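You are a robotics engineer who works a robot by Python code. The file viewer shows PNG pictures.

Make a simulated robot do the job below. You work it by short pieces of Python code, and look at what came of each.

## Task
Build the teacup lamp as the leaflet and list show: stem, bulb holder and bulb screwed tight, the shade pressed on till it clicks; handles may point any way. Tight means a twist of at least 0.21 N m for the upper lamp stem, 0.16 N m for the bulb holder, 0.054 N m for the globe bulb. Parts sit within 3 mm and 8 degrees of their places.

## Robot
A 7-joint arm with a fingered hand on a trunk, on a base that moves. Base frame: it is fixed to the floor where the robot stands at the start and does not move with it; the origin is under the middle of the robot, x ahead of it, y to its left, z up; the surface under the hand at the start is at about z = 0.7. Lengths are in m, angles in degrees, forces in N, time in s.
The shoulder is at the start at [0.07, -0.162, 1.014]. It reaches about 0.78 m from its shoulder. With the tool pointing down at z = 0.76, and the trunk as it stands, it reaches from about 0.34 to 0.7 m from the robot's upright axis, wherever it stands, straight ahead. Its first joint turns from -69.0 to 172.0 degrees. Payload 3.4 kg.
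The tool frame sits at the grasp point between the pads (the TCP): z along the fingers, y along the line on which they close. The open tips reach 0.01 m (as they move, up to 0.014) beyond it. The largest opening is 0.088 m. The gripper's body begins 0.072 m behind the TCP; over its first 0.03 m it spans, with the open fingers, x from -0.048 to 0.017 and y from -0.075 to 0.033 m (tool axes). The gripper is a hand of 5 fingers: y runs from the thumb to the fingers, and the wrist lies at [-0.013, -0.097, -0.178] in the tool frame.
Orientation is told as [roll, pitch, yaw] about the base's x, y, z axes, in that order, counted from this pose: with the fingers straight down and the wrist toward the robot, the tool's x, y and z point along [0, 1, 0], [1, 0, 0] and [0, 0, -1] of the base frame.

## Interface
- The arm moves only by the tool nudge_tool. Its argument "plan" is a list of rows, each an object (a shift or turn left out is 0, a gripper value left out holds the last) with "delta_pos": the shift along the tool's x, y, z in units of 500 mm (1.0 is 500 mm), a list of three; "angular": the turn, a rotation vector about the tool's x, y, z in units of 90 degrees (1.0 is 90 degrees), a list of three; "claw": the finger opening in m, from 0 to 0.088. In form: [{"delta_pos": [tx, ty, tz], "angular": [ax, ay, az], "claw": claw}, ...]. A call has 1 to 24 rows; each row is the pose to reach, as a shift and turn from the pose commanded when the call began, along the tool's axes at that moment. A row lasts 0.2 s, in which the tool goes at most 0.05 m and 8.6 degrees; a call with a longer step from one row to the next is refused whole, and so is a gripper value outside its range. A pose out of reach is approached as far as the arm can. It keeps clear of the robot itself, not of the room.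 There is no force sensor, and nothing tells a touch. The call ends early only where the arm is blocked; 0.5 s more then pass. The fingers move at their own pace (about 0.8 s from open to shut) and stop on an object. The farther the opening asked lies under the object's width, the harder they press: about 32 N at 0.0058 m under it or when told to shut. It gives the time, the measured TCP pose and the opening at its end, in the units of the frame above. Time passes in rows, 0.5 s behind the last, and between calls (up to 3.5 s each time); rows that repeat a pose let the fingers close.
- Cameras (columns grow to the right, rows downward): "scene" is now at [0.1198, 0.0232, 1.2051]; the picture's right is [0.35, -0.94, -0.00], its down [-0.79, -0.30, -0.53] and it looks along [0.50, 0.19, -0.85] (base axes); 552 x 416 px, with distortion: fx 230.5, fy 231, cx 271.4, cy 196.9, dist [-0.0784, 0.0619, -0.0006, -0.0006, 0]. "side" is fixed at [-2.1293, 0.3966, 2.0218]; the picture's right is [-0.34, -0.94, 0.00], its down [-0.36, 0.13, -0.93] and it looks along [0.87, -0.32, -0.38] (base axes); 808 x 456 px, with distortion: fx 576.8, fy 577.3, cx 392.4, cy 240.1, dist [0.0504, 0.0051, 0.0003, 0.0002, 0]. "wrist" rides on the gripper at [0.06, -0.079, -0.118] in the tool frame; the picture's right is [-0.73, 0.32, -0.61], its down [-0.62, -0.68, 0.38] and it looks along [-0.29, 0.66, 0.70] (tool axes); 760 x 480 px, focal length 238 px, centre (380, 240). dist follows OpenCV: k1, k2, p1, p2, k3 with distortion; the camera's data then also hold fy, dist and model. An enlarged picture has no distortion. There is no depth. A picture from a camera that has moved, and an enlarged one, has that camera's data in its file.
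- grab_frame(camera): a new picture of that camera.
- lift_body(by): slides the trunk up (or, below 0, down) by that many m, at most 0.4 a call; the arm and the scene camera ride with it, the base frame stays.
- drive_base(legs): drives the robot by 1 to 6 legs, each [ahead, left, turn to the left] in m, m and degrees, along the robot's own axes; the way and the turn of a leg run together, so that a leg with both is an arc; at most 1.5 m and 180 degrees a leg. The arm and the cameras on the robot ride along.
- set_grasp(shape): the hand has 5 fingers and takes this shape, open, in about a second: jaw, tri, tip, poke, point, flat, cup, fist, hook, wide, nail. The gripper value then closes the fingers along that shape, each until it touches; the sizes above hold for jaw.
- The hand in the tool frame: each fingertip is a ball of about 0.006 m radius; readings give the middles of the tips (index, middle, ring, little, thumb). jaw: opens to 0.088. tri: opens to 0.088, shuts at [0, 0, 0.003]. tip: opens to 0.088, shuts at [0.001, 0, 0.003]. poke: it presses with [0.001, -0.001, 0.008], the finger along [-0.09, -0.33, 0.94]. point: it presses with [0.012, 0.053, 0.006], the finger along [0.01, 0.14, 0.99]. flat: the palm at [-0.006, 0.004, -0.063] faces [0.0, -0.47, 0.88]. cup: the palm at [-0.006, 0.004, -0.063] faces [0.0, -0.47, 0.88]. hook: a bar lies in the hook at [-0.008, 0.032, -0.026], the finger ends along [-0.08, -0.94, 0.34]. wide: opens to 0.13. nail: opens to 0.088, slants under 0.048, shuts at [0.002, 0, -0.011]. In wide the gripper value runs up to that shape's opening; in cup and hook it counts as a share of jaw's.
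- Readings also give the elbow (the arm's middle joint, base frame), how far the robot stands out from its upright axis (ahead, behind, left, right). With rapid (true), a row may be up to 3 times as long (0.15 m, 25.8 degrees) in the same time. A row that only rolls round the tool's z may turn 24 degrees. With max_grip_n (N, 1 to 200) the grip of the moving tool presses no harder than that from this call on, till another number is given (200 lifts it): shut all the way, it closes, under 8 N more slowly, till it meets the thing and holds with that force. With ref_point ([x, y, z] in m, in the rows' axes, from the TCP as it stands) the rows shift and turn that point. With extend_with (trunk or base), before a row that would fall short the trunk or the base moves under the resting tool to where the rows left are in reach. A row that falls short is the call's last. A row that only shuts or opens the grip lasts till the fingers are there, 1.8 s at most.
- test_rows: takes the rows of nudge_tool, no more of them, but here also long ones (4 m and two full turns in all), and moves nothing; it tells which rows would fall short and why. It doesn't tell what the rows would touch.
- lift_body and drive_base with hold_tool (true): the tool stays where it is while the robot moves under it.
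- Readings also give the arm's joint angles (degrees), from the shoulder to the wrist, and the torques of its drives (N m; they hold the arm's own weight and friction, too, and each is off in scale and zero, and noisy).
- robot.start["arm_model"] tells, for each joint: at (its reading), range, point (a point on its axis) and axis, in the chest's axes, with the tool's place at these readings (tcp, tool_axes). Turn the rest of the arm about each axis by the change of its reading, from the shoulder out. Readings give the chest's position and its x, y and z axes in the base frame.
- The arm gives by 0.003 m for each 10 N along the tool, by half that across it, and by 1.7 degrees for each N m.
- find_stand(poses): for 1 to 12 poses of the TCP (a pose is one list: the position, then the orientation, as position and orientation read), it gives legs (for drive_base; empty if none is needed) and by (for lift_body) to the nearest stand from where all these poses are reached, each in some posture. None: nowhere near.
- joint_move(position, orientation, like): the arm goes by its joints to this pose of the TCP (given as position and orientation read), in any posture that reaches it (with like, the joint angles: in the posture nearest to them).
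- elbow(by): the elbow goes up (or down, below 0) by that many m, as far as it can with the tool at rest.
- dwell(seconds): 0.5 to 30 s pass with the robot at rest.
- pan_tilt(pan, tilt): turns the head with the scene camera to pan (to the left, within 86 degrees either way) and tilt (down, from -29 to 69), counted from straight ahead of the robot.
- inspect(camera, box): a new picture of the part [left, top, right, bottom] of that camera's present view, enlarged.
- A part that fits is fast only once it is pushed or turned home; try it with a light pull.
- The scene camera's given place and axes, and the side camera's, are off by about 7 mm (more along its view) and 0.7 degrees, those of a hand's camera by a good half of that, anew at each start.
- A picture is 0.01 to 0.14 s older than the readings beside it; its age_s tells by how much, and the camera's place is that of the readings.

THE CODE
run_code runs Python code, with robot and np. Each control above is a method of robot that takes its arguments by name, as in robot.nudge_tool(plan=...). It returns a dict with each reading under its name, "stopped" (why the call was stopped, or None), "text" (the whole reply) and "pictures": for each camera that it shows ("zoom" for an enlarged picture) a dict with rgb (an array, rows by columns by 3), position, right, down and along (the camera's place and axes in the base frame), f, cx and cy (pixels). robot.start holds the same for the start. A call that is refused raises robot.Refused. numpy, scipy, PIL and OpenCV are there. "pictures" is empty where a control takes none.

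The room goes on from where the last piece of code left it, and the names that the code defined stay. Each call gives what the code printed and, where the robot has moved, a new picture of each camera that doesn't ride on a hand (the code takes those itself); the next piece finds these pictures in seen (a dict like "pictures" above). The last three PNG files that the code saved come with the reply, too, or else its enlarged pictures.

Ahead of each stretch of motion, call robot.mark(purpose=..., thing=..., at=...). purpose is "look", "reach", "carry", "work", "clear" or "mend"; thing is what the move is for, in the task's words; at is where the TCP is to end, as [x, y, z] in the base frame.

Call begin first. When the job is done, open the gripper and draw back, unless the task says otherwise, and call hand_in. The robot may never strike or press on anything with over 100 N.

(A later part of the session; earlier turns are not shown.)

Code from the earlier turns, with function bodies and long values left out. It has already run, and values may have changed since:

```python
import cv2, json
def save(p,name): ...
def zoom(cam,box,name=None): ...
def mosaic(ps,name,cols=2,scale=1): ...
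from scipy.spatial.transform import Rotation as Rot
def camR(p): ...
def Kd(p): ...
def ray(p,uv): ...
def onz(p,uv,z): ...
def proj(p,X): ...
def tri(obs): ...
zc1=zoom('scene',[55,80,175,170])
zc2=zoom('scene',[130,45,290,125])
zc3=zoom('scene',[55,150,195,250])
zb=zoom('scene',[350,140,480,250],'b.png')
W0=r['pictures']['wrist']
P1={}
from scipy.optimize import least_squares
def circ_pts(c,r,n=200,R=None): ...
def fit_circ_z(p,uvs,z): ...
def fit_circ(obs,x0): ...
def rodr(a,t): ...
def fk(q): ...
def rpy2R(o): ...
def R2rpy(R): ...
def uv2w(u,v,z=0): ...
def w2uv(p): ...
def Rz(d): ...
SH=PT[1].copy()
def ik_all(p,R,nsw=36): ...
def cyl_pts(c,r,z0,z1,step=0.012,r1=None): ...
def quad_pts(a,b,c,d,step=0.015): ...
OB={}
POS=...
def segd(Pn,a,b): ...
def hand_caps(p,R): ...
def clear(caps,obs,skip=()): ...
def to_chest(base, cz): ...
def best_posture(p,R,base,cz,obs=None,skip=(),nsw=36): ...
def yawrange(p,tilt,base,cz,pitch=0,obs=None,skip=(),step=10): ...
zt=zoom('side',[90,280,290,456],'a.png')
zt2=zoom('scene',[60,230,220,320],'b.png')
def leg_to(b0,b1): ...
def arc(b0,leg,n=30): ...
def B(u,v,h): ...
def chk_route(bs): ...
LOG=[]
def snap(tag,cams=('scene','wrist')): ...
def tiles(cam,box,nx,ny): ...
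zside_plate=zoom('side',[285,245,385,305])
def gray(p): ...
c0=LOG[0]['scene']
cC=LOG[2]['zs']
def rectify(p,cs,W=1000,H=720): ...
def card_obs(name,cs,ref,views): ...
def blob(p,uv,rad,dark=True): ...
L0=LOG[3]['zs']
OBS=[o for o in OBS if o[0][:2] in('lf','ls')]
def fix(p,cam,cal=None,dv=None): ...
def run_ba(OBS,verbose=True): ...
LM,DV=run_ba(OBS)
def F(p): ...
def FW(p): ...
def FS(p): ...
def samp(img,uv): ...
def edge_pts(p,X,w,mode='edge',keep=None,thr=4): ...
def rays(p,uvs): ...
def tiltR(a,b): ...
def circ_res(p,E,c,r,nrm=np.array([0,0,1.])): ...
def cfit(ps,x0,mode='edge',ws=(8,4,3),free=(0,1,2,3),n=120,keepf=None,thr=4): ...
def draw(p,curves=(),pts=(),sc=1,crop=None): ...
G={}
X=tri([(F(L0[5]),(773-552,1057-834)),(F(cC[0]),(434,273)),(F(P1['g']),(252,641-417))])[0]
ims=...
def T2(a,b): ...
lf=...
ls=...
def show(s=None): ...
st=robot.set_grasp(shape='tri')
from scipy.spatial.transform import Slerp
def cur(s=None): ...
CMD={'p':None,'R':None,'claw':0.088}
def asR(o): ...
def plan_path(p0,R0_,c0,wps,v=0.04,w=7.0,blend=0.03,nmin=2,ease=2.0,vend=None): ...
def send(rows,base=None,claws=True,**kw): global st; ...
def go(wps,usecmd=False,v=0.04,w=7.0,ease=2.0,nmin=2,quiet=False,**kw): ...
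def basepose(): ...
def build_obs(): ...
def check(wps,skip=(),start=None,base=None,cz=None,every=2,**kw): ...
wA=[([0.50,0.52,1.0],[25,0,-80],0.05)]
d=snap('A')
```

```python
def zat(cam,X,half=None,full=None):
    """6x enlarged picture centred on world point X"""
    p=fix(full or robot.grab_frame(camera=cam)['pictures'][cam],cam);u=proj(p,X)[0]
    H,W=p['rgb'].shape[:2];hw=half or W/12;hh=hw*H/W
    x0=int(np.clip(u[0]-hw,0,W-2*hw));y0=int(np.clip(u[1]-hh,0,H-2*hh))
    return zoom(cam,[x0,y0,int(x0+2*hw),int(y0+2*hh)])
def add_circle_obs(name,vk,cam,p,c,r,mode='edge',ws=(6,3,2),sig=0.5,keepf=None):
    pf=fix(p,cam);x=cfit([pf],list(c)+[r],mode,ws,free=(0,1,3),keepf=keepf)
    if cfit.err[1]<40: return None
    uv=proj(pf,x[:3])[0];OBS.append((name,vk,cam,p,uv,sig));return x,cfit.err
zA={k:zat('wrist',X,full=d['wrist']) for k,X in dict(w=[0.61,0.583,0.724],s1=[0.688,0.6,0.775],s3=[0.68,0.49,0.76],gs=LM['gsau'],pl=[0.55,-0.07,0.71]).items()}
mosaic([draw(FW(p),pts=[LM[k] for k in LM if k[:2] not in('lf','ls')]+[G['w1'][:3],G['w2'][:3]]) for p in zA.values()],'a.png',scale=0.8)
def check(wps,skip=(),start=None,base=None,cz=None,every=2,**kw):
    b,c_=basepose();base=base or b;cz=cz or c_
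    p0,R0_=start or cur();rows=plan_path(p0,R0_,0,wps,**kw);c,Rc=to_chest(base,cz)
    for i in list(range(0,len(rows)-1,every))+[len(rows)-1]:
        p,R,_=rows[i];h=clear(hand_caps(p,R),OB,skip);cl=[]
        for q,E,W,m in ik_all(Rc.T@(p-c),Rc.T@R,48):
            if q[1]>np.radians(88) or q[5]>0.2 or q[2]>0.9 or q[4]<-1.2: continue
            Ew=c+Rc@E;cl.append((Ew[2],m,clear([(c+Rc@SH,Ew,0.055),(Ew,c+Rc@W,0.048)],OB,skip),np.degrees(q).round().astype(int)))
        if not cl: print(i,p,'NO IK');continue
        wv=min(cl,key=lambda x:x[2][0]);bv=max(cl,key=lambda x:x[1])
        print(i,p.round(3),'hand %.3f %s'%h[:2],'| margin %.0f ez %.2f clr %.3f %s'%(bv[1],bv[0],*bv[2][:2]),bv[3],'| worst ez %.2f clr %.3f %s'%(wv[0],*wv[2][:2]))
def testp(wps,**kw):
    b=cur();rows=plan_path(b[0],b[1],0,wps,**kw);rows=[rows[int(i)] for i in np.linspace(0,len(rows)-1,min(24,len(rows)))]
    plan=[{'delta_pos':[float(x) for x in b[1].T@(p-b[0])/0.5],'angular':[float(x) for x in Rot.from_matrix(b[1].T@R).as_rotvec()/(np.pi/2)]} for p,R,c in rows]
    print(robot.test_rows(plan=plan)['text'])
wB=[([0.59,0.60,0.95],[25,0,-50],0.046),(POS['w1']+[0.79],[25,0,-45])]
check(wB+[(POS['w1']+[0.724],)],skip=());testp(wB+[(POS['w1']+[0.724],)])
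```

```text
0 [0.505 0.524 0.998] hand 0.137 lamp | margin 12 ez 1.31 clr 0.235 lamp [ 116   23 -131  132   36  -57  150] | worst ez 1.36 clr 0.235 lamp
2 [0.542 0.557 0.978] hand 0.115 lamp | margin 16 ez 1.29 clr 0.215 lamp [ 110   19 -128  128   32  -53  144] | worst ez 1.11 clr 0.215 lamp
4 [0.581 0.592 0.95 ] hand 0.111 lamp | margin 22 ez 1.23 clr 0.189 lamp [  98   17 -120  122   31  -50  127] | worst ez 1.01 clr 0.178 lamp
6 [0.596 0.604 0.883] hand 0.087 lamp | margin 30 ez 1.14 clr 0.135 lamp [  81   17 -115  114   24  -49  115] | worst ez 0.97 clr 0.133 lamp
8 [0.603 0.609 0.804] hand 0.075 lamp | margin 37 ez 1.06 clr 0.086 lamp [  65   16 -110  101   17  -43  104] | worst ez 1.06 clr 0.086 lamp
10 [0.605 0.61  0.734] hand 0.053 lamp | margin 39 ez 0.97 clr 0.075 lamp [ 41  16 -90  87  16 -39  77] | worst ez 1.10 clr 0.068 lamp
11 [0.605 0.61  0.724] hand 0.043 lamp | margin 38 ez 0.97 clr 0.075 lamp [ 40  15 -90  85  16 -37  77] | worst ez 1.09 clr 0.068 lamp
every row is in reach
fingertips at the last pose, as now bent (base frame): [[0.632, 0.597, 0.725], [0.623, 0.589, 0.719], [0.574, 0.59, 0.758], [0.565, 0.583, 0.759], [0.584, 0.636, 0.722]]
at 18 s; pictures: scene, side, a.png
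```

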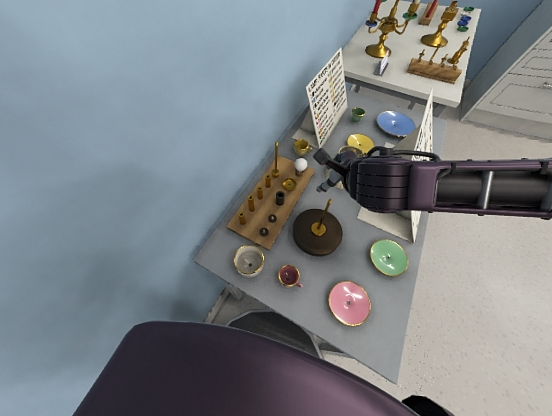

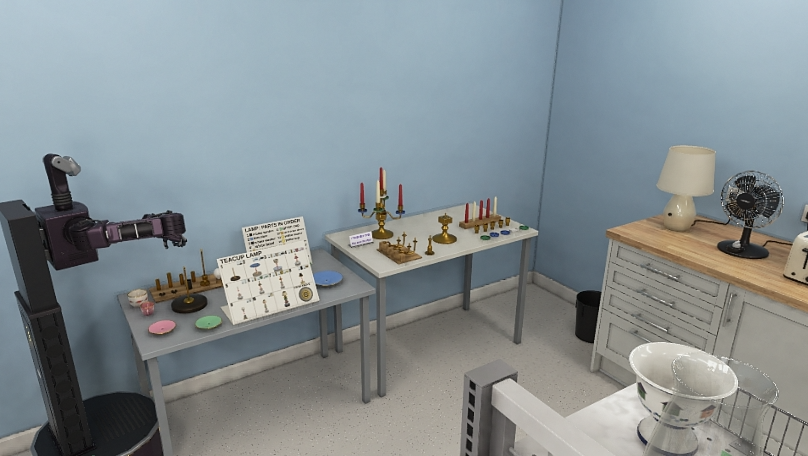

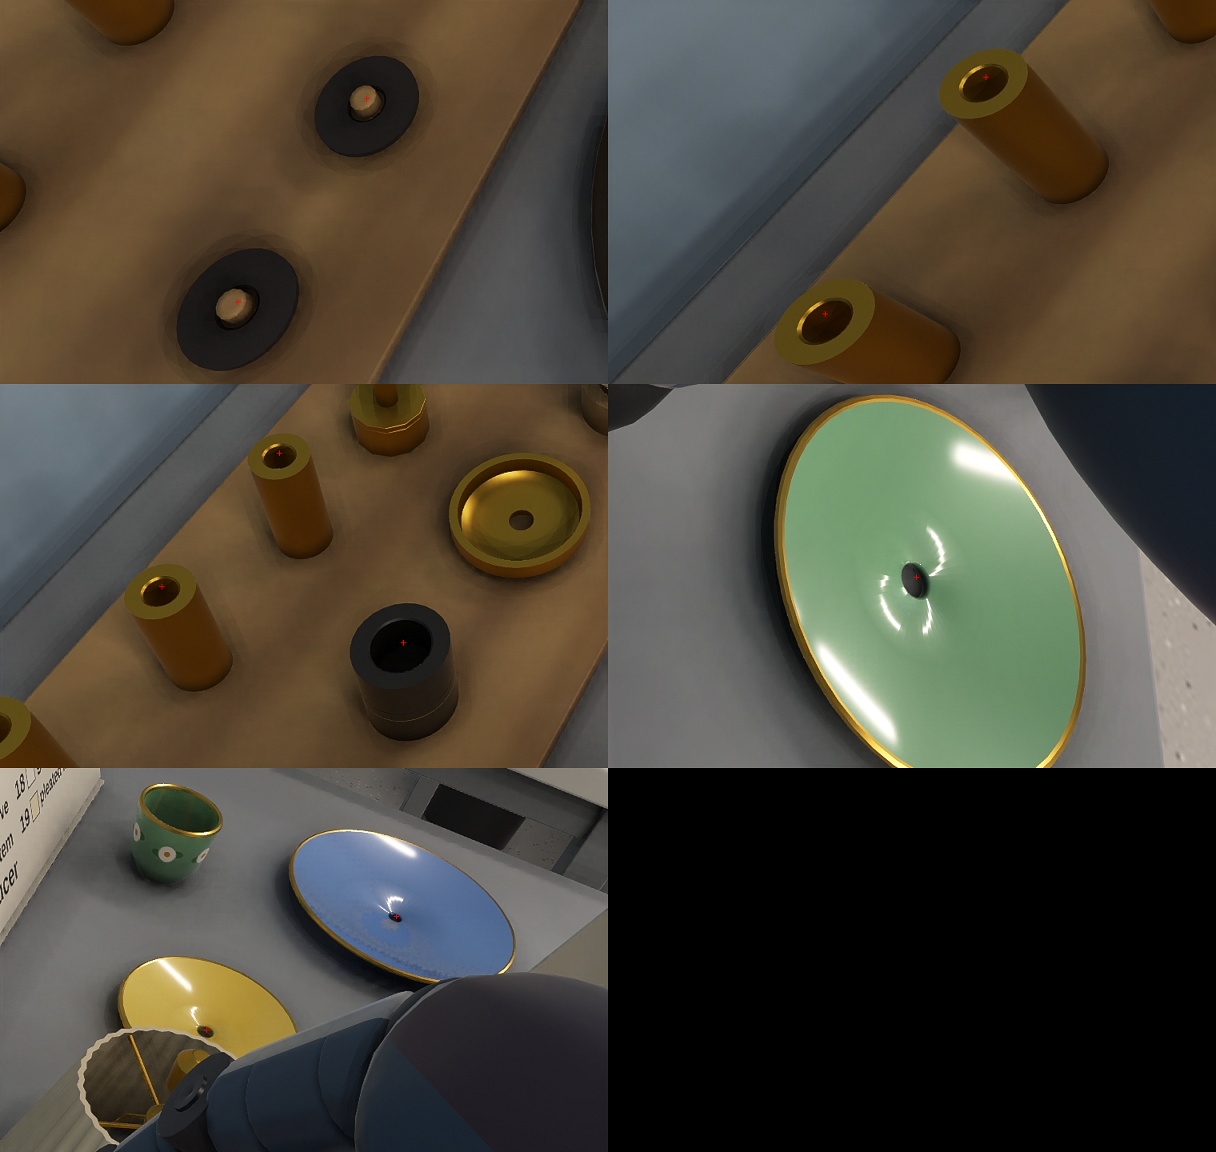

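```python
def add_pt(name,vk,cam,p,uv,sig=1.0): OBS.append((name,vk,cam,p,uv,sig))
for n in('w1','w2'):
    print(add_circle_obs(n,'A','wrist',zA['w'],G[n][:3],0.014,'in_dark',(8,4,2)))
    print(add_circle_obs(n,3,'scene',L0[0],G[n][:3],0.014,'in_dark',(4,2,2)))
    add_pt(n,2,'scene',cC[0],proj(F(cC[0]),G[n][:3])[0]);add_pt(n,1,'scene',P1['a'],proj(F(P1['a']),G[n][:3])[0])
for n,k in [('s1','s1'),('sL','s1'),('s3','s3'),('s4','s3')]:
    print(n,add_circle_obs(n,'A','wrist',zA[k],LM[n],0.0052,'in_dark',(8,4,2)))
print(add_circle_obs('holder','A','wrist',zA['s3'],LM['holder'],0.0095,'in_dark',(8,4,2)))
for n,k,r_ in [('gsau','gs',0.0052),('plate','pl',0.0052),('ysau','pl',0.0052)]:
    print(n,add_circle_obs(n,'A','wrist',zA[k],LM[n],r_,'in_dark',(5,3,2),sig=0.8))
wB=[([0.59,0.60,0.95],[25,0,-55],0.044),(POS['w1']+[0.775],[25,0,-50])]
go(wB);print(st['fingertips'])
d=snap('B');save(d['wrist'],'a.png')
zB={k:zat('wrist',X,full=d['wrist']) for k,X in dict(w1=G['w1'][:3],w2=G['w2'][:3],s1=LM['s1'],s3=LM['s3'],holder=LM['holder']).items()}
zB['sc']=zat('scene',POS['w1']+[0.75],full=d['scene'])
mosaic([draw(FW(p) if k!='sc' else F(p),pts=[LM[k] for k in LM if k[:2] not in('lf','ls')]+[G['w1'][:3],G['w2'][:3]]) for k,p in zB.items()],'b.png',scale=0.8)
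```

```text
(array([0.6033, 0.6112, 0.7239, 0.0143, 0.    , 0.    ]), (0.3590228964947745, 119))
(array([0.6043, 0.6111, 0.7239, 0.0145, 0.    , 0.    ]), (0.21909189470418314, 120))
(array([0.6153, 0.5576, 0.7239, 0.0143, 0.    , 0.    ]), (0.4531121839839073, 119))
(array([0.6163, 0.5574, 0.7239, 0.0146, 0.    , 0.    ]), (0.29973773553393196, 120))
s1 (array([0.6808, 0.6285, 0.7681, 0.0048, 0.    , 0.    ]), (0.19074723506163627, 120))
sL (array([0.6932, 0.5741, 0.7878, 0.0048, 0.    , 0.    ]), (0.21527757856897672, 119))
s3 (array([0.7055, 0.5196, 0.7677, 0.0048, 0.    , 0.    ]), (0.22715952900271635, 120))
s4 (array([0.7175, 0.4652, 0.7681, 0.0047, 0.    , 0.    ]), (0.23482939982670842, 120))
(array([0.642 , 0.4889, 0.7573, 0.0092, 0.    , 0.    ]), (0.13696820716849295, 120))
gsau (array([0.2639, 0.4173, 0.7073, 0.0054, 0.    , 0.    ]), (0.29936308876592077, 120))
plate (array([ 0.5184, -0.176 ,  0.7075,  0.0051,  0.    ,  0.    ]), (0.09449445341922916, 120))
ysau (array([0.5743, 0.0456, 0.7075, 0.0051, 0.    , 0.    ]), (0.16998375072267266, 120))
t 21.6 pos [0.6056, 0.6117, 0.7775] rpy [24.9, 0.4, -50.0] w 0.0442 q [65.6, 11.9, -116.6, 98.1, 10.7, -45.6, 117.7] elbow [0.2669, 0.5341, 1.0578] chest z 1.1971 stopped None
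  rows 10 err mm [0.9 1.5 2.5] deg [0.24 0.33 0.  ]
[[0.0063, 0.0279, 0.0027], [-0.0074, 0.0292, 0.0034], [-0.0217, -0.0057, -0.0467], [-0.0307, -0.0073, -0.0519], [-0.0001, -0.0295, 0.0032]]
at 22 s; pictures: scene, side, a.png, b.png
```

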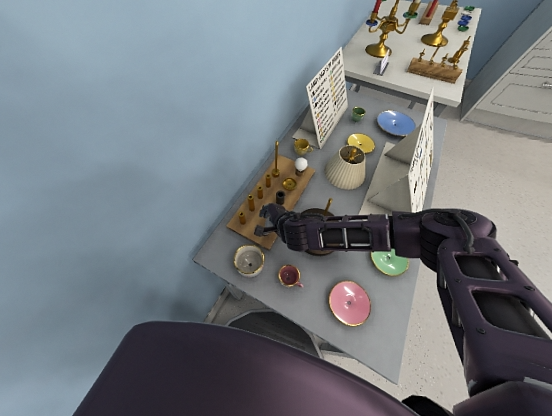

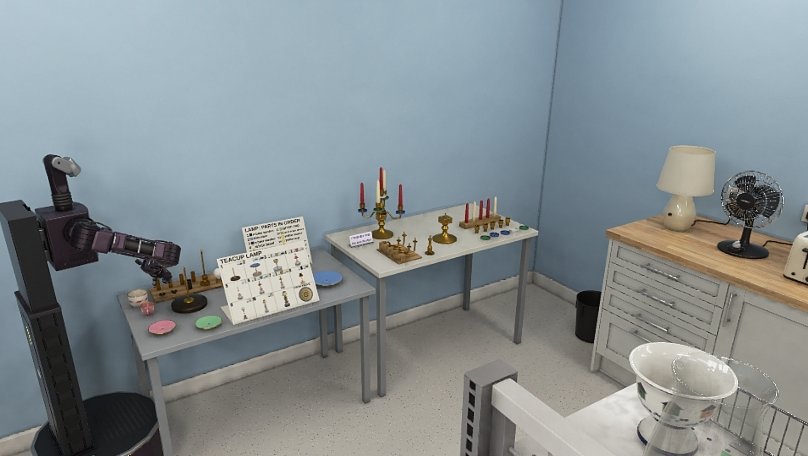

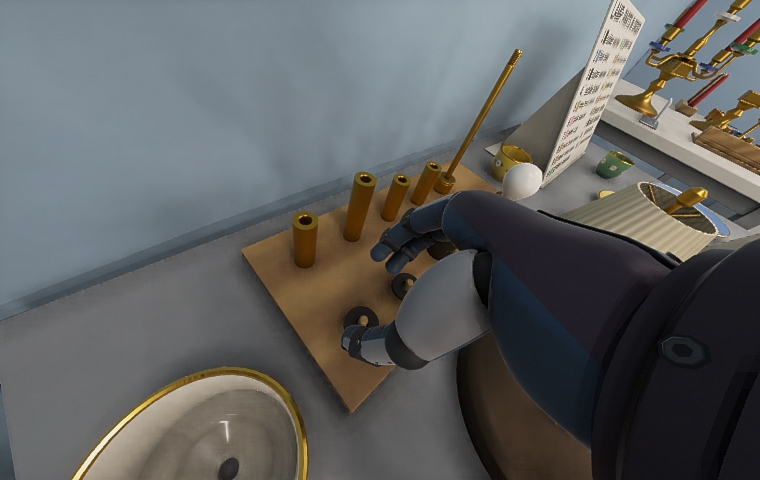

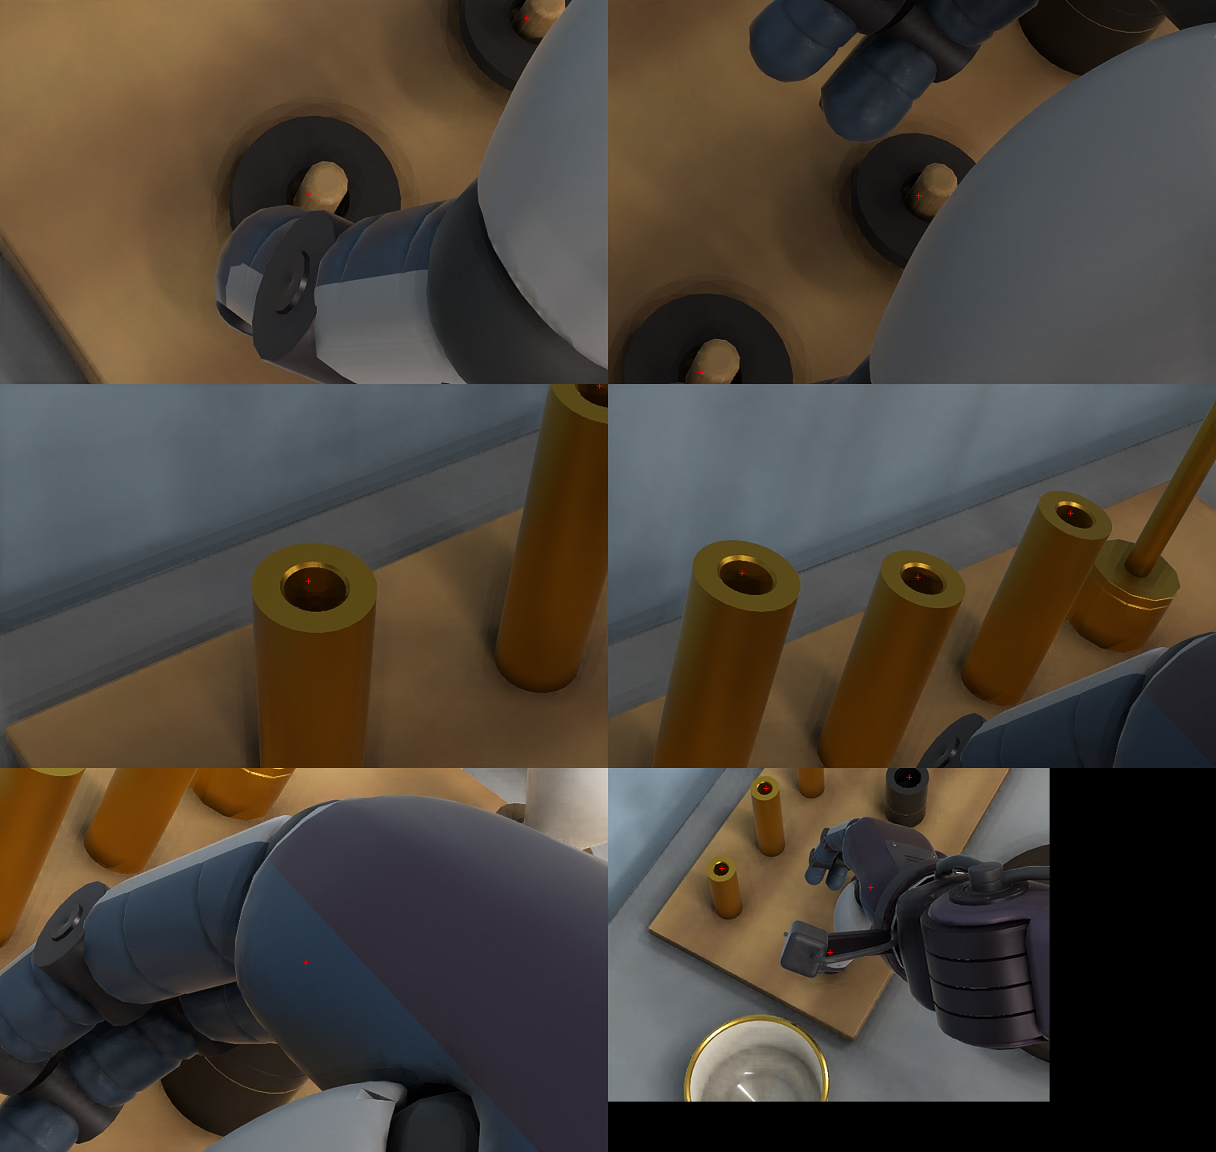

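```python
r=robot.grab_frame(camera='wrist');print(r.keys(),r['text'])
for n,k in [('s1','s1'),('sL','s3'),('s3','s3'),('s4','s3')]:
    pf=FW(zB[k]);x=cfit([pf],list(LM[n]+[-0.001,0,-0.001])+[0.009],'edge',(10,5,2),free=(0,1,3));print(n,x,cfit.err)
    add_pt(n,'B','wrist',zB[k],proj(pf,x[:3])[0],0.7)
for n,k in [('w1','w1'),('w2','w2')]:
    pf=FW(zB[k]);kf=lambda p,X,x:proj(p,X)[:,1]<proj(p,x[:3])[0,1]-(0 if n=='w1' else 10)
    x=cfit([pf],list(G[n][:3]+[-0.001,0,0])+[0.0143],'in_dark',(12,5,2),free=(0,1),keepf=kf);print(n,x,cfit.err)
    add_pt(n,'B','wrist',zB[k],proj(pf,x[:3])[0],1.5)
pf=F(zB['sc'])
for n in('s1','sL'):
    print(add_circle_obs(n,'B','scene',zB['sc'],LM[n],0.009,'edge',(3,2,2)))
add_pt('stem',3,'scene',L0[5],(826-552,928-834),1.2);add_pt('stem',2,'scene',cC[0],(486,100),1.2);add_pt('stem',1,'scene',P1['a'],(259,240),1.2);add_pt('stem',0,'scene',zc1,(362,29),1.2)
for o in [(F(L0[1]),3,L0[1],(675-552,101)),(0,2,cC[1],(704-552,60)),(0,1,P1['b'],(774-552,37)),(0,0,zc2,(305,99))]: add_pt('ustem',o[1],'scene',o[2],o[3],1.2)
add_pt('ustem','B','wrist',d['wrist'],(518,52),1.0);add_pt('ustem','A','wrist',LOG[-2]['wrist'],(258,186),1.0)
LM,DV=run_ba(OBS)
for n,X in LM.items():
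    if n[:2] not in('lf','ls'): print(n,X)
# nominal mount
ms=[]
for e in LOG:
    p,R=rpy2R(e['st']['orientation']),None
    pp=np.array(e['st']['position']);w=e['wrist'];ms.append(np.r_[p.T@(w['position']-pp),Rot.from_matrix(p.T@camR(w)).as_rotvec()])
print(np.array(ms))
```

```text
dict_keys(['stopped', 'text', 'taken', 'pictures']) taken
s1 [0.6822 0.6268 0.7671 0.0095 0.     0.    ] (0.08579198883393785, 120)
sL [0.6951 0.5714 0.7868 0.0096 0.     0.    ] (0.10064962572469197, 120)
s3 [0.7074 0.5162 0.7667 0.0096 0.     0.    ] (0.08237868387229998, 120)
s4 [0.7194 0.4615 0.7671 0.0095 0.     0.    ] (0.07851998441926084, 120)
w1 [0.6034 0.6094 0.7239 0.0143 0.     0.    ] (0.32640443253209667, 51)
w2 [0.6154 0.5552 0.7239 0.0143 0.     0.    ] (0.18632043909638682, 39)
(array([0.6829, 0.6283, 0.7681, 0.0094, 0.    , 0.    ]), (0.07789607846141158, 120))
(array([0.6953, 0.5736, 0.7878, 0.0095, 0.    , 0.    ]), (0.11305635083899124, 120))
scene rot deg [ 0.54  0.59 -0.14] mm [ 4.1 -1.8  0.1] sd [0.05 0.04 0.05] [0.8 1.1 1.1] rms 0.34
wrist rot deg [ 0.11  0.2  -0.22] mm [ 1.6 -3.   7. ] sd [0.05 0.04 0.05] [0.8 0.9 1.1] rms 0.12
side rot deg [ 0.06 -0.51 -0.19] mm [ 2.1 -1.8  2. ] sd [0.06 0.06 0.06] [3.1 3.3 2.7] rms 0.25
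('0', 'scene') [ 0.01 -0.02 -0.01] [ 0.1  0.1 -0.1]
('0', 'wrist') [ 0.03 -0.01 -0.  ] [ 0.  -0.1 -0.2]
('1', 'scene') [ 0.   -0.02 -0.02] [-0.1 -0.2  0.3]
('1', 'wrist') [-0.06  0.02 -0.03] [0.1 0.3 0.1]
('2', 'scene') [ 0.   -0.    0.01] [0.  0.1 0. ]
('2', 'wrist') [ 0.08 -0.04 -0.02] [-0.1 -0.1  0.1]
('3', 'scene') [0.   0.02 0.03] [-0.1  0.1 -0.2]
('3', 'wrist') [-0.05  0.02 -0.01] [-0.2  0.1  0. ]
('A', 'wrist') [0.01 0.03 0.03] [ 0.3 -0.4 -0.2]
('B', 'scene') [-0.02  0.03 -0.  ] [0.1 0.1 0. ]
('B', 'wrist') [-0.01 -0.01  0.02] [-0.2  0.2  0.2]
s1 [0.6826 0.6275 0.7669]
sL [0.6948 0.5729 0.7869]
s3 [0.707  0.5184 0.767 ]
s4 [0.7191 0.4639 0.7671]
holder [0.6434 0.4876 0.7562]
psau [0.2892 0.6075 0.7062]
gsau [0.2648 0.4163 0.7061]
plate [ 0.5191 -0.1777  0.7065]
ysau [0.5751 0.0439 0.7065]
w1 [0.6046 0.6102 0.7234]
w2 [0.6164 0.5567 0.7239]
stem [0.4822 0.4907 0.9021]
ustem [0.7316 0.4087 0.8784]
[[ 0.0601 -0.0787 -0.117  -0.6869  0.7948  2.3753]
 [ 0.0619 -0.0804 -0.1169 -0.6875  0.7963  2.3738]
 [ 0.0599 -0.0796 -0.1173 -0.6888  0.7968  2.3763]
 [ 0.0607 -0.0797 -0.1181 -0.6849  0.7969  2.3755]
 [ 0.0618 -0.0798 -0.1182 -0.6857  0.7903  2.3761]
 [ 0.0615 -0.08   -0.1177 -0.6852  0.7981  2.3754]]
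at 22 s; pictures: none, as the robot has not moved
```

```python
MT=np.array([0.0604,-0.0793,-0.1176]);MR=Rot.from_rotvec(np.array(ms)[:,3:]).mean().as_matrix()
def tcp_of(w):
    u_,_,v_=np.linalg.svd(camR(w));R=u_@v_@MR.T;return np.array(w['position'])-R@MT,R
def cur(s=None):
    if s is not None: return np.array(s['position'],float),rpy2R(s['orientation'])
    return tcp_of(robot.grab_frame(camera='wrist')['pictures']['wrist'])
p,R=cur();print(p,R2rpy(R),CMD['p'],R2rpy(CMD['R']))
def sphere_outline(p,c,r,n=80):
    v=c-p['position'];dd=np.linalg.norm(v);v/=dd;a=np.cross(v,[0.3,0.5,0.8]);a/=np.linalg.norm(a);b=np.cross(v,a)
    return circ_pts(c-v*r*r/dd,r*np.sqrt(1-(r/dd)**2),n,np.array([a,b,v]).T)
def tips_w(p,R): return p+np.array(st['fingertips'])@R.T
z1=zat('wrist',p,half=75);pf=FW(z1)
z2=zat('scene',p);pf2=F(z2)
im1=draw(pf,[sphere_outline(pf,c,0.006) for c in tips_w(p,R)[[0,1,4]]],sc=1)
im2=draw(pf2,[sphere_outline(pf2,c,0.006,30) for c in tips_w(p,R)[[0,1,4]]],sc=3,crop=(p,240))
zw=zoom('side',[150,275,200,315]);pfs=FS(zw)
im3=draw(pfs,[circ_pts([*LM['w1'][:2],z],0.0143,60) for z in(0.7235,0.7185)],sc=2,crop=(LM['w1'],200))
im4=draw(FW(zB['w2']),[circ_pts([*LM['w2'][:2],z],0.0143,100) for z in(0.7235,0.7185)])
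mosaic([im1,im2,im3,im4],'a.png')
```

```text
[0.6061 0.6128 0.7782] [ 24.9834   0.3124 -50.0155] [0.6047 0.6102 0.775 ] [ 25.   0. -50.]
at 22 s; pictures: a.png
```

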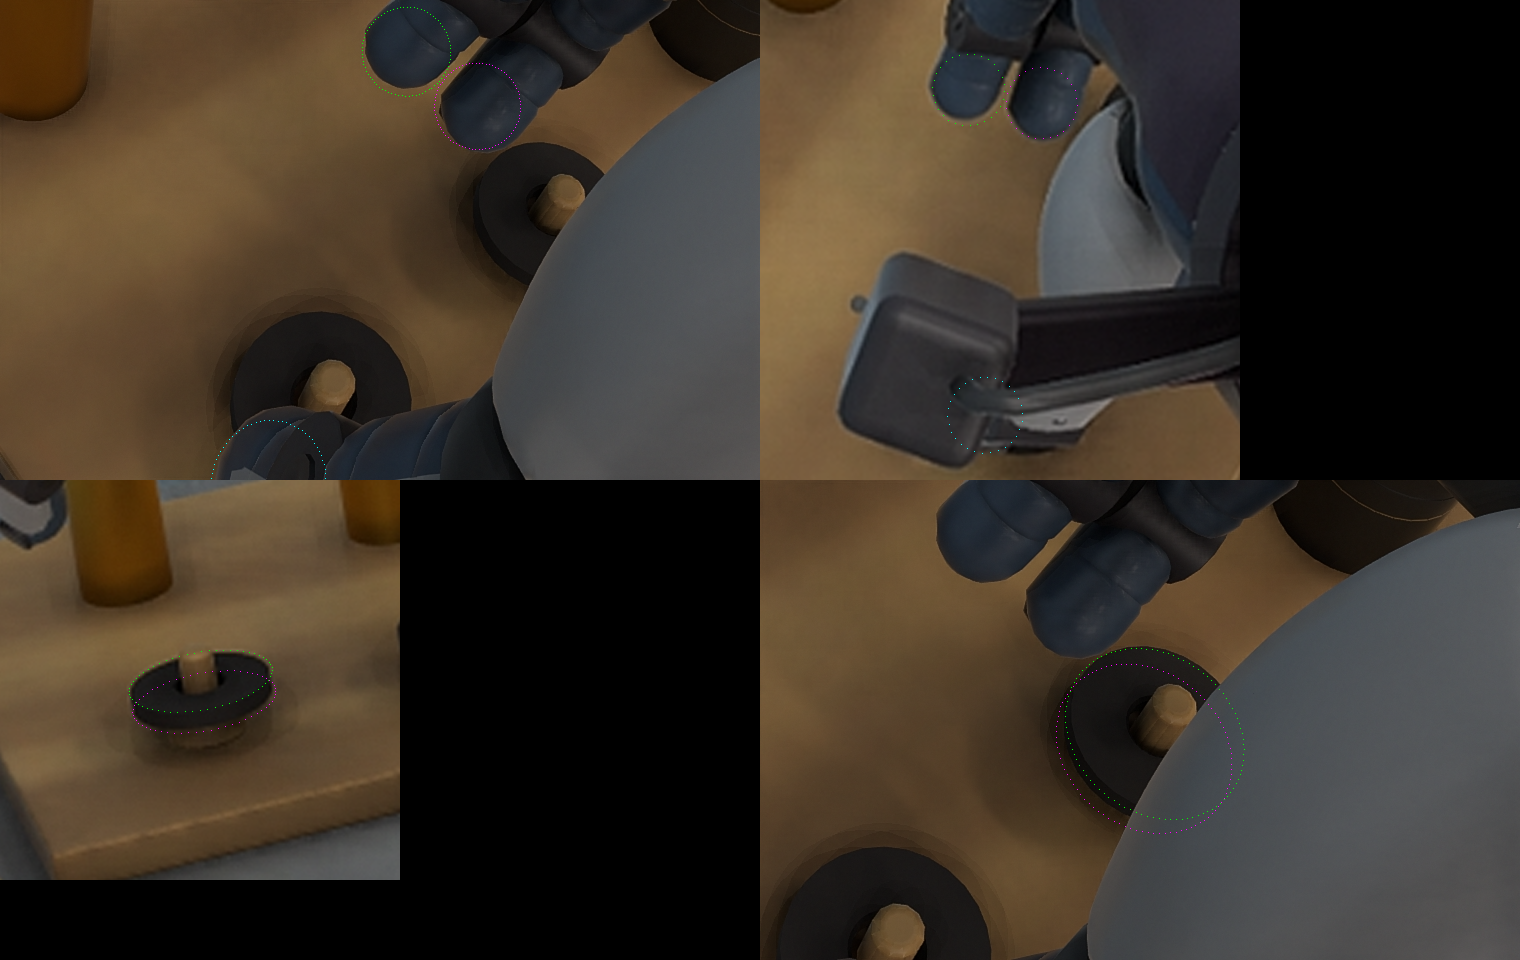

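```python
def grip(c,n=None,rows=1):
    global st
    kw={} if n is None else {'max_grip_n':n}
    st=robot.nudge_tool(plan=[{'claw':float(c)}]*rows,**kw);CMD['claw']=c
    print('grip w',st['grip_width'],'tips',st['fingertips'],'stopped',st['stopped'])
TIPC=np.array([-0.0003,0,0.003])
Rg=rpy2R([25,0,-50]);tgt=np.array([*LM['w1'][:2],0.7212])-Rg@TIPC
robot.mark(purpose='reach',thing='rubber washer',at=list(tgt))
go([(tgt,Rg,0.040)],v=0.025)
p,R=cur();z1=zat('wrist',p);pf=FW(z1)
save({'rgb':draw(pf,[circ_pts([*LM['w1'][:2],z],0.0143,100) for z in(0.723,0.719)]+[sphere_outline(pf,c,0.006) for c in tips_w(p,R)[[0,1,4]]])},'a.png');print(tips_w(p,R))
```

```text
t 23.1 pos [0.6036, 0.6094, 0.7233] rpy [25.1, -0.2, -49.9] w 0.04 q [58.2, 10.4, -117.0, 87.1, 3.1, -39.1, 119.4] elbow [0.266, 0.5602, 1.0207] chest z 1.1946 stopped None
  rows 5 err mm [-0.4  0.7 -0.5] deg [-0.17 -0.3  -0.08]
[[0.6267 0.5955 0.7248]
 [0.6158 0.5874 0.7177]
 [0.5695 0.5894 0.7566]
 [0.5605 0.584  0.7574]
 [0.5862 0.6319 0.7213]]
at 23 s; pictures: scene, side, a.png
```

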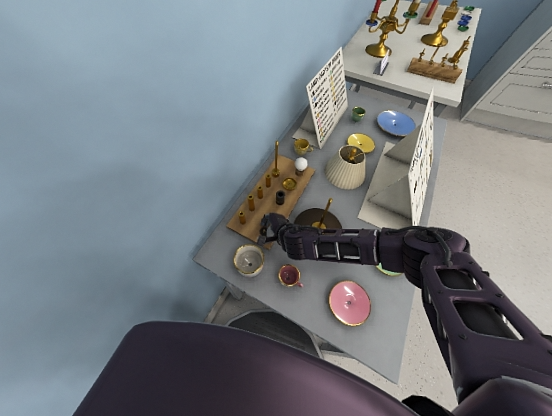

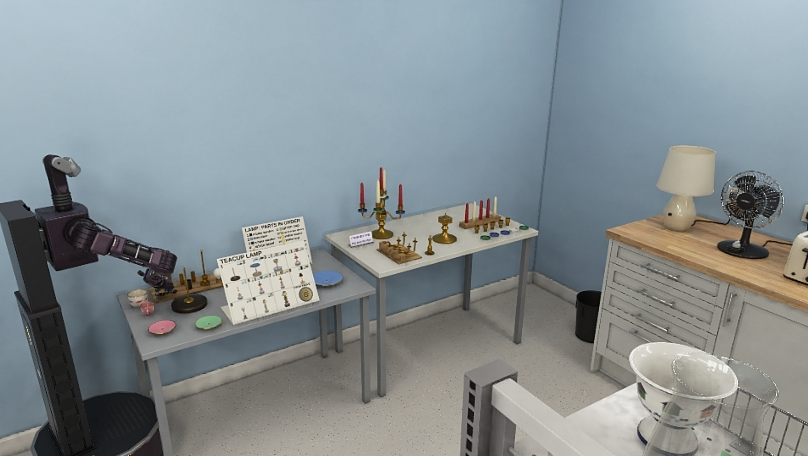

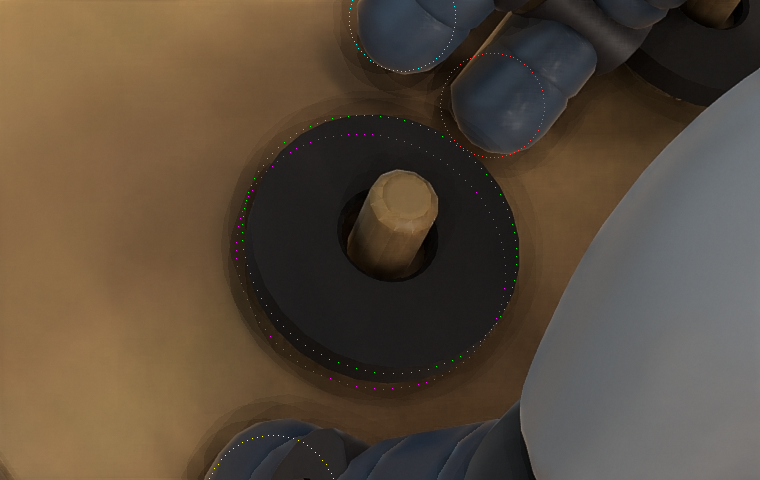

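```python
grip(0.0,8)
p,R=cur();z0=zat('wrist',p)
robot.mark(purpose='carry',thing='rubber washer',at=POS['lamp']+[0.738])
go([(p+[0,0,0.03],)],v=0.015)
p,R=cur();z1=zat('wrist',p);z2=zat('side',p,half=25)
mosaic([z0,z1,z2],'a.png');print(st['fingertips'])
```

```text
grip w 0.0226 tips [[0.0077, 0.0146, 0.0038], [-0.0072, 0.0173, 0.0033], [-0.0217, -0.0057, -0.0467], [-0.0313, -0.0069, -0.0527], [0.0005, -0.0195, 0.0018]] stopped None
t 25.8 pos [0.6041, 0.6098, 0.752] rpy [25.1, -0.1, -49.9] w 0.0203 q [61.7, 11.7, -116.3, 93.2, 7.2, -42.6, 117.6] elbow [0.2645, 0.547, 1.0402] chest z 1.1946 stopped None
  rows 5 err mm [-0.3 -0.1 -1.5] deg [0.23 0.26 0.  ]
[[0.0069, 0.0115, 0.0032], [-0.0076, 0.0184, 0.0029], [-0.0215, -0.0034, -0.054], [-0.0312, -0.0051, -0.0587], [0.0012, -0.0174, 0.0019]]
at 26 s; pictures: scene, side, a.png
```

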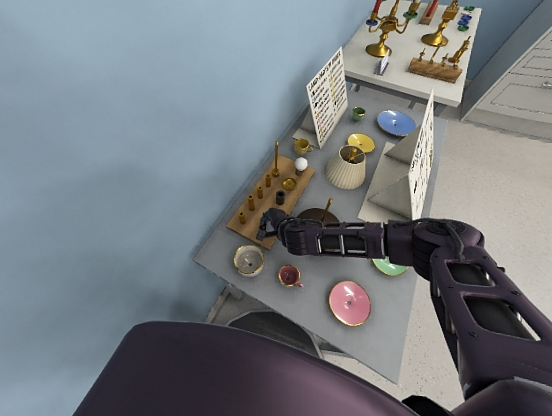

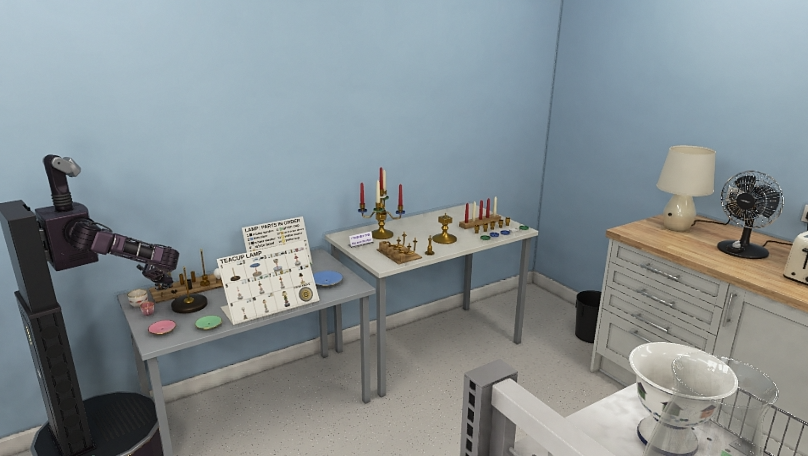

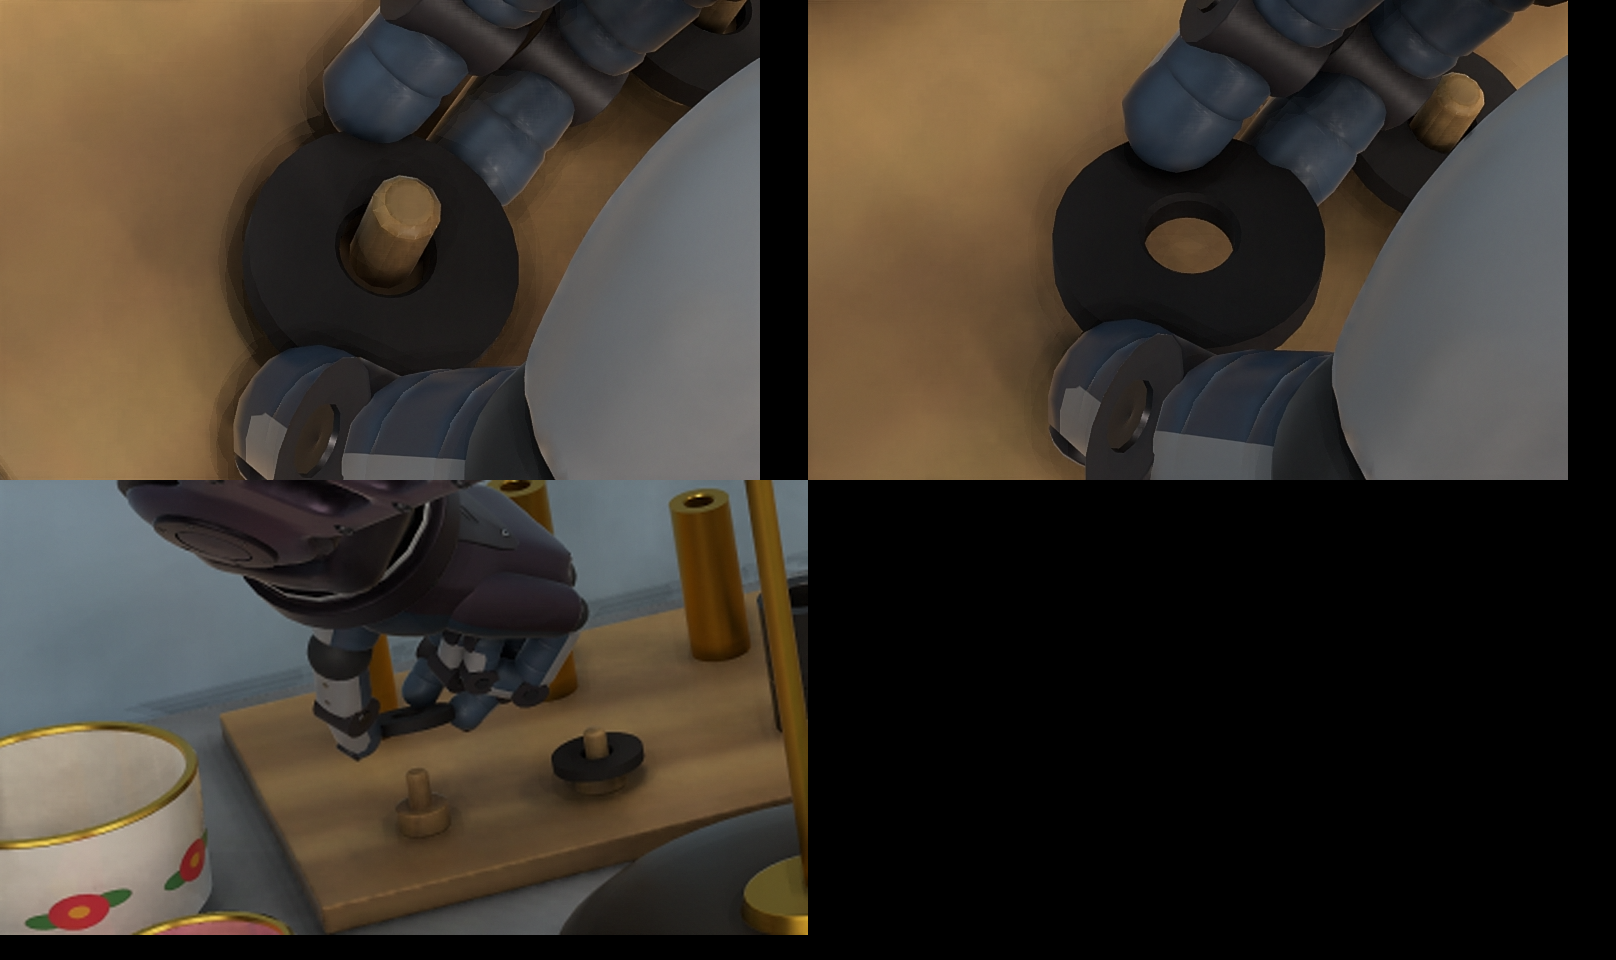

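```python
def posefit(views,circs,x0,free=(0,1,2,3,4),ws=(10,5,3),n=120,prior=None):
    """views: list of pics; circs: list of (view index or None, dz, r, mode, keepf). x=(cx,cy,cz,tiltx,tilty)"""
    x=np.array(x0,float);free=list(free)
    for w in ws:
        Rr=tiltR(x[3],x[4]);E=[]
        for vi,dz,r,mode,kf in circs:
            for j,p in enumerate(views):
                if vi is not None and j not in np.atleast_1d(vi): continue
                c=x[:3]+Rr[:,2]*dz;X=circ_pts(c,r,n,Rr)
                e=edge_pts(p,X,w,mode,kf(p,X,c) if kf else None,thr=2)
                if len(e): E.append((p,e,dz,r))
        def f(y):
            z=x.copy();z[free]=y;nr=tiltR(z[3],z[4])[:,2]
            return np.concatenate([circ_res(p,e,z[:3]+nr*dz,r,nr) for p,e,dz,r in E]+([prior(z)] if prior else []))
        s=least_squares(f,x[free],loss='cauchy',f_scale=0.7,x_scale=np.array([1e-3]*3+[2e-2]*2)[free]);x[free]=s.x
    posefit.err=(round(float(np.median(np.abs(s.fun))),2),len(s.fun));posefit.E=E
    return x
def ptsfit(views_pts,x0,free=(0,1,2,3,4)):
    x=np.array(x0,float);free=list(free)
    def f(y):
        z=x.copy();z[free]=y;nr=tiltR(z[3],z[4])[:,2]
        return np.concatenate([circ_res(p,np.array(e,float),z[:3]+nr*dz,r,nr) for p,e,dz,r in views_pts])
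    s=least_squares(f,x[free],x_scale=np.array([1e-3]*3+[2e-2]*2)[free]);x[free]=s.x;print('res',s.fun.round(1));return x
def ring(x,dz,r,n=100): Rr=tiltR(x[3],x[4]);return circ_pts(x[:3]+Rr[:,2]*dz,r,n,Rr)
pf=FW(z1)
xw=ptsfit([(pf,[(1053-808,240),(1075-808,181),(1120-808,146),(1260-808,151),(1305-808,187),(1324-808,240),(1300-808,305)],0,0.0142),(pf,[(1144-808,235),(1188-808,193),(1242-808,232),(1195-808,273),(1160-808,265)],0,0.0051),(pf,[(1188-808,218),(1160-808,224),(1222-808,230)],-0.004,0.0051),(pf,[(1270-808,348),(1305-808,318)],-0.004,0.0142)],[*p,0,0])
print(xw,np.degrees(xw[3:]),'in tool',R.T@(xw[:3]-p),R.T@tiltR(*xw[3:])[:,2])
z3=zat('wrist',p)
mosaic([draw(FW(z3),[ring(xw,0,.0142),ring(xw,0,.0051),ring(xw,-.004,.0051),ring(xw,-.004,.0142)]),draw(FS(z2),[ring(xw,0,.0142,40),ring(xw,-.004,.0142,40)],sc=2,crop=(p,220))],'a.png');print(tips_w(p,R))
```

```text
res [ 1.9 -0.4 -0.4 -1.4 -0.1 -0.5 -0.2 -1.6  1.5  3.3  1.   1.9  0.2  1.1  0.1 -2.   0.5]
[ 0.6068  0.6078  0.7472 -0.0495  0.2599] [-2.8353 14.8897] in tool [-0.0014  0.0037  0.0047] [ 0.6161  0.1277 -0.7773]
[[0.6171 0.6062 0.752 ]
 [0.6113 0.5924 0.7462]
 [0.5692 0.5856 0.7918]
 [0.5598 0.58   0.7919]
 [0.5941 0.6247 0.7508]]
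at 26 s; pictures: a.png
```

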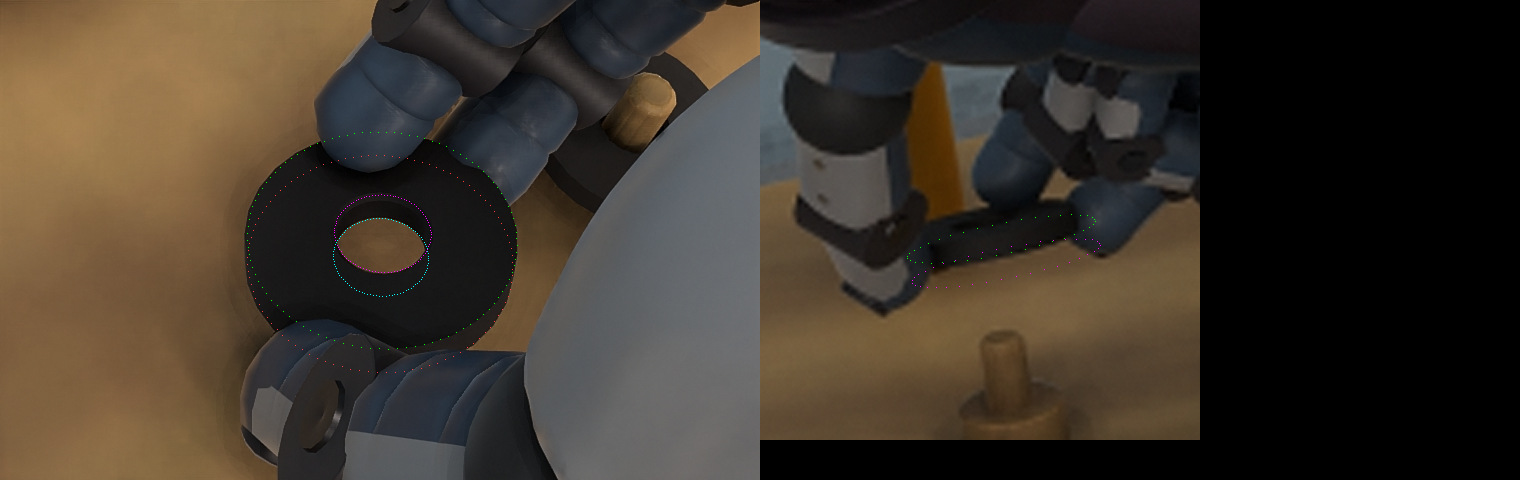

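```python
st=robot.dwell(seconds=2.0);print(st['fingertips'],st['grip_width'])
p,R=cur();z4=zat('wrist',p)
mosaic([z3,z4],'a.png');print({k:(z3[k],z4[k]) for k in('cx','cy','f')})
```

```text
[[0.0069, 0.0115, 0.0032], [-0.0076, 0.0184, 0.0029], [-0.0215, -0.0034, -0.054], [-0.0312, -0.0051, -0.0587], [-0.0015, -0.0176, 0.0029]] 0.0187
{'cx': (428.0, 428.0), 'cy': (-72.0, -72.0), 'f': (1425.9, 1425.9)}
at 28 s; pictures: scene, side, a.png
```

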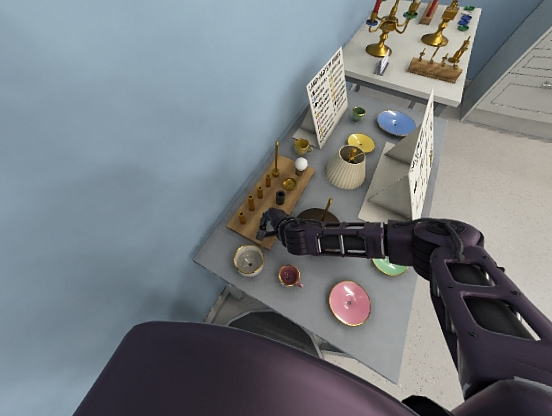

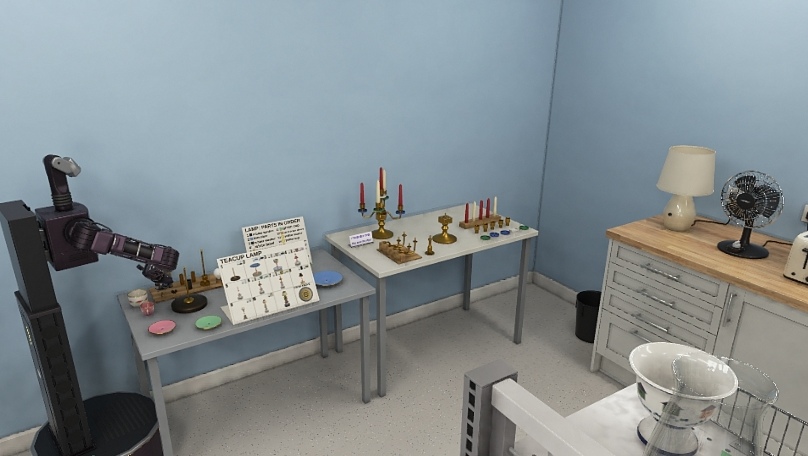

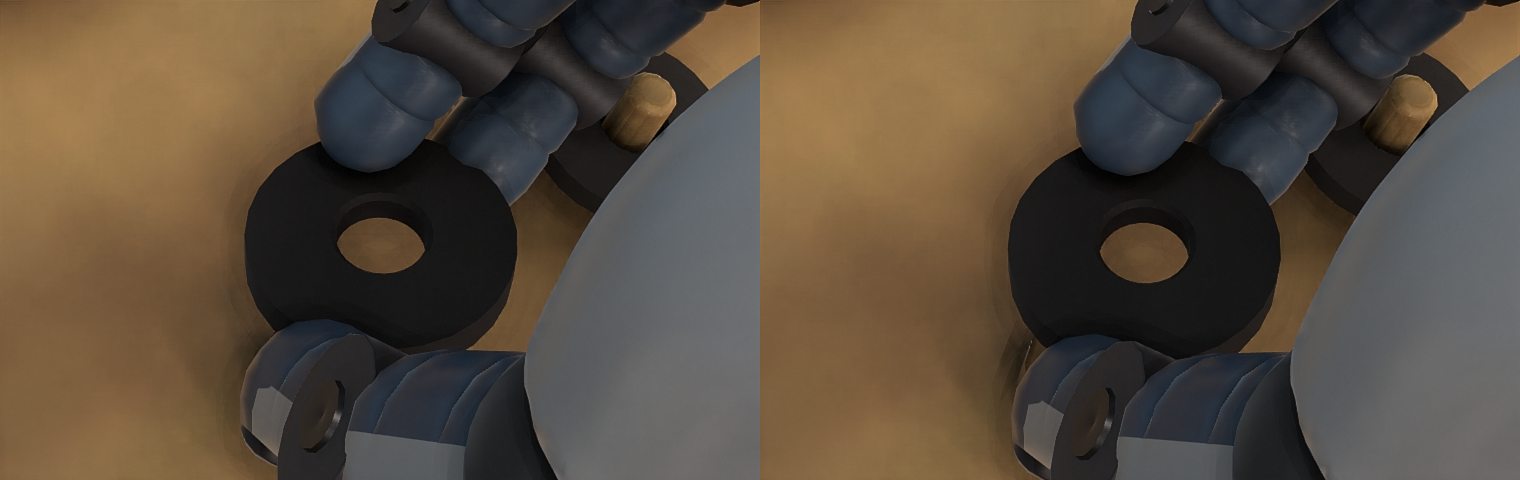

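```python
def level(n_tool,yaw):
    """tool rotation that puts n_tool upright, with the tool's y heading at yaw"""
    n=np.array(n_tool,float);n/=np.linalg.norm(n)
    y=np.array([0,1.,0])-n*n[1];y/=np.linalg.norm(y);l=np.cross(n,y)
    A=np.array([y,l,n]).T;Bm=Rz(yaw)
    return Bm@A.T
STEM=np.array([0.4822,0.4907,0.9025])
n_t=np.array([0.616,0.128,-0.777]);c_t=np.array([-0.0005,0.002,0.002])
Rl=level(n_t,-45);print(R2rpy(Rl))
pT=STEM+[0,0,0.016]-Rl@c_t
wps=[([0.585,0.59,0.88],Rot.from_matrix([R,Rl]).mean().as_matrix()),([0.53,0.535,0.945],Rl),(pT+[0,0,0.012],Rl),(pT,Rl)]
check(wps+[(pT-[0,0,0.18],Rl)],skip=(),every=3)
go(wps,v=0.035)
p,R=cur();zw=zat('wrist',p);zc=zat('scene',p);zd=zat('side',p,half=25)
mosaic([draw(FW(zw),pts=[STEM]),draw(F(zc),pts=[STEM],sc=2,crop=(p,240)),draw(FS(zd),pts=[STEM])],'a.png');print(st['fingertips'])
```

```text
[ 38.4071  -7.3556 -45.    ]
0 [0.603 0.609 0.762] hand 0.073 bowl | margin 37 ez 1.01 clr 0.083 lamp [  54   16 -104   95   11  -44  102] | worst ez 1.09 clr 0.080 lamp
3 [0.586 0.592 0.862] hand 0.059 lamp | margin 32 ez 1.10 clr 0.102 lamp [  73   24 -111  112   14  -41  114] | worst ez 0.90 clr 0.102 lamp
6 [0.531 0.537 0.935] hand 0.059 lamp | margin 27 ez 1.17 clr 0.144 lamp [  88   39 -118  117   14  -21  118] | worst ez 1.22 clr 0.144 lamp
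9 [0.48  0.492 0.891] hand 0.046 lamp | margin 37 ez 1.11 clr 0.106 leaflet [  70   49 -102  107   57  -12   61] | worst ez 1.20 clr 0.106 leaflet
12 [0.48  0.492 0.778] hand 0.023 lamp | margin 57 ez 1.03 clr 0.100 leaflet [ 49  41 -90  87  99  -8   3] | worst ez 0.89 clr 0.100 leaflet
14 [0.48  0.492 0.74 ] hand 0.023 lamp | margin 59 ez 0.98 clr 0.103 leaflet [ 35  36 -72  78 103 -17 -15] | worst ez 0.90 clr 0.103 leaflet
t 30.6 pos [0.4776, 0.4897, 0.9205] rpy [38.2, -7.1, -45.0] w 0.0193 q [87.5, 46.8, -120.5, 110.3, 18.0, -7.7, 108.9] elbow [0.0922, 0.517, 1.1707] chest z 1.1973 stopped None
  rows 11 err mm [-1.6 -1.4 -0.5] deg [-0.03  0.2  -0.08]
[[0.0067, 0.0116, 0.003], [-0.0076, 0.0184, 0.0029], [-0.0213, -0.0049, -0.0532], [-0.0298, -0.0062, -0.0573], [0.0002, -0.0166, 0.0029]]
at 31 s; pictures: scene, side, a.png
```

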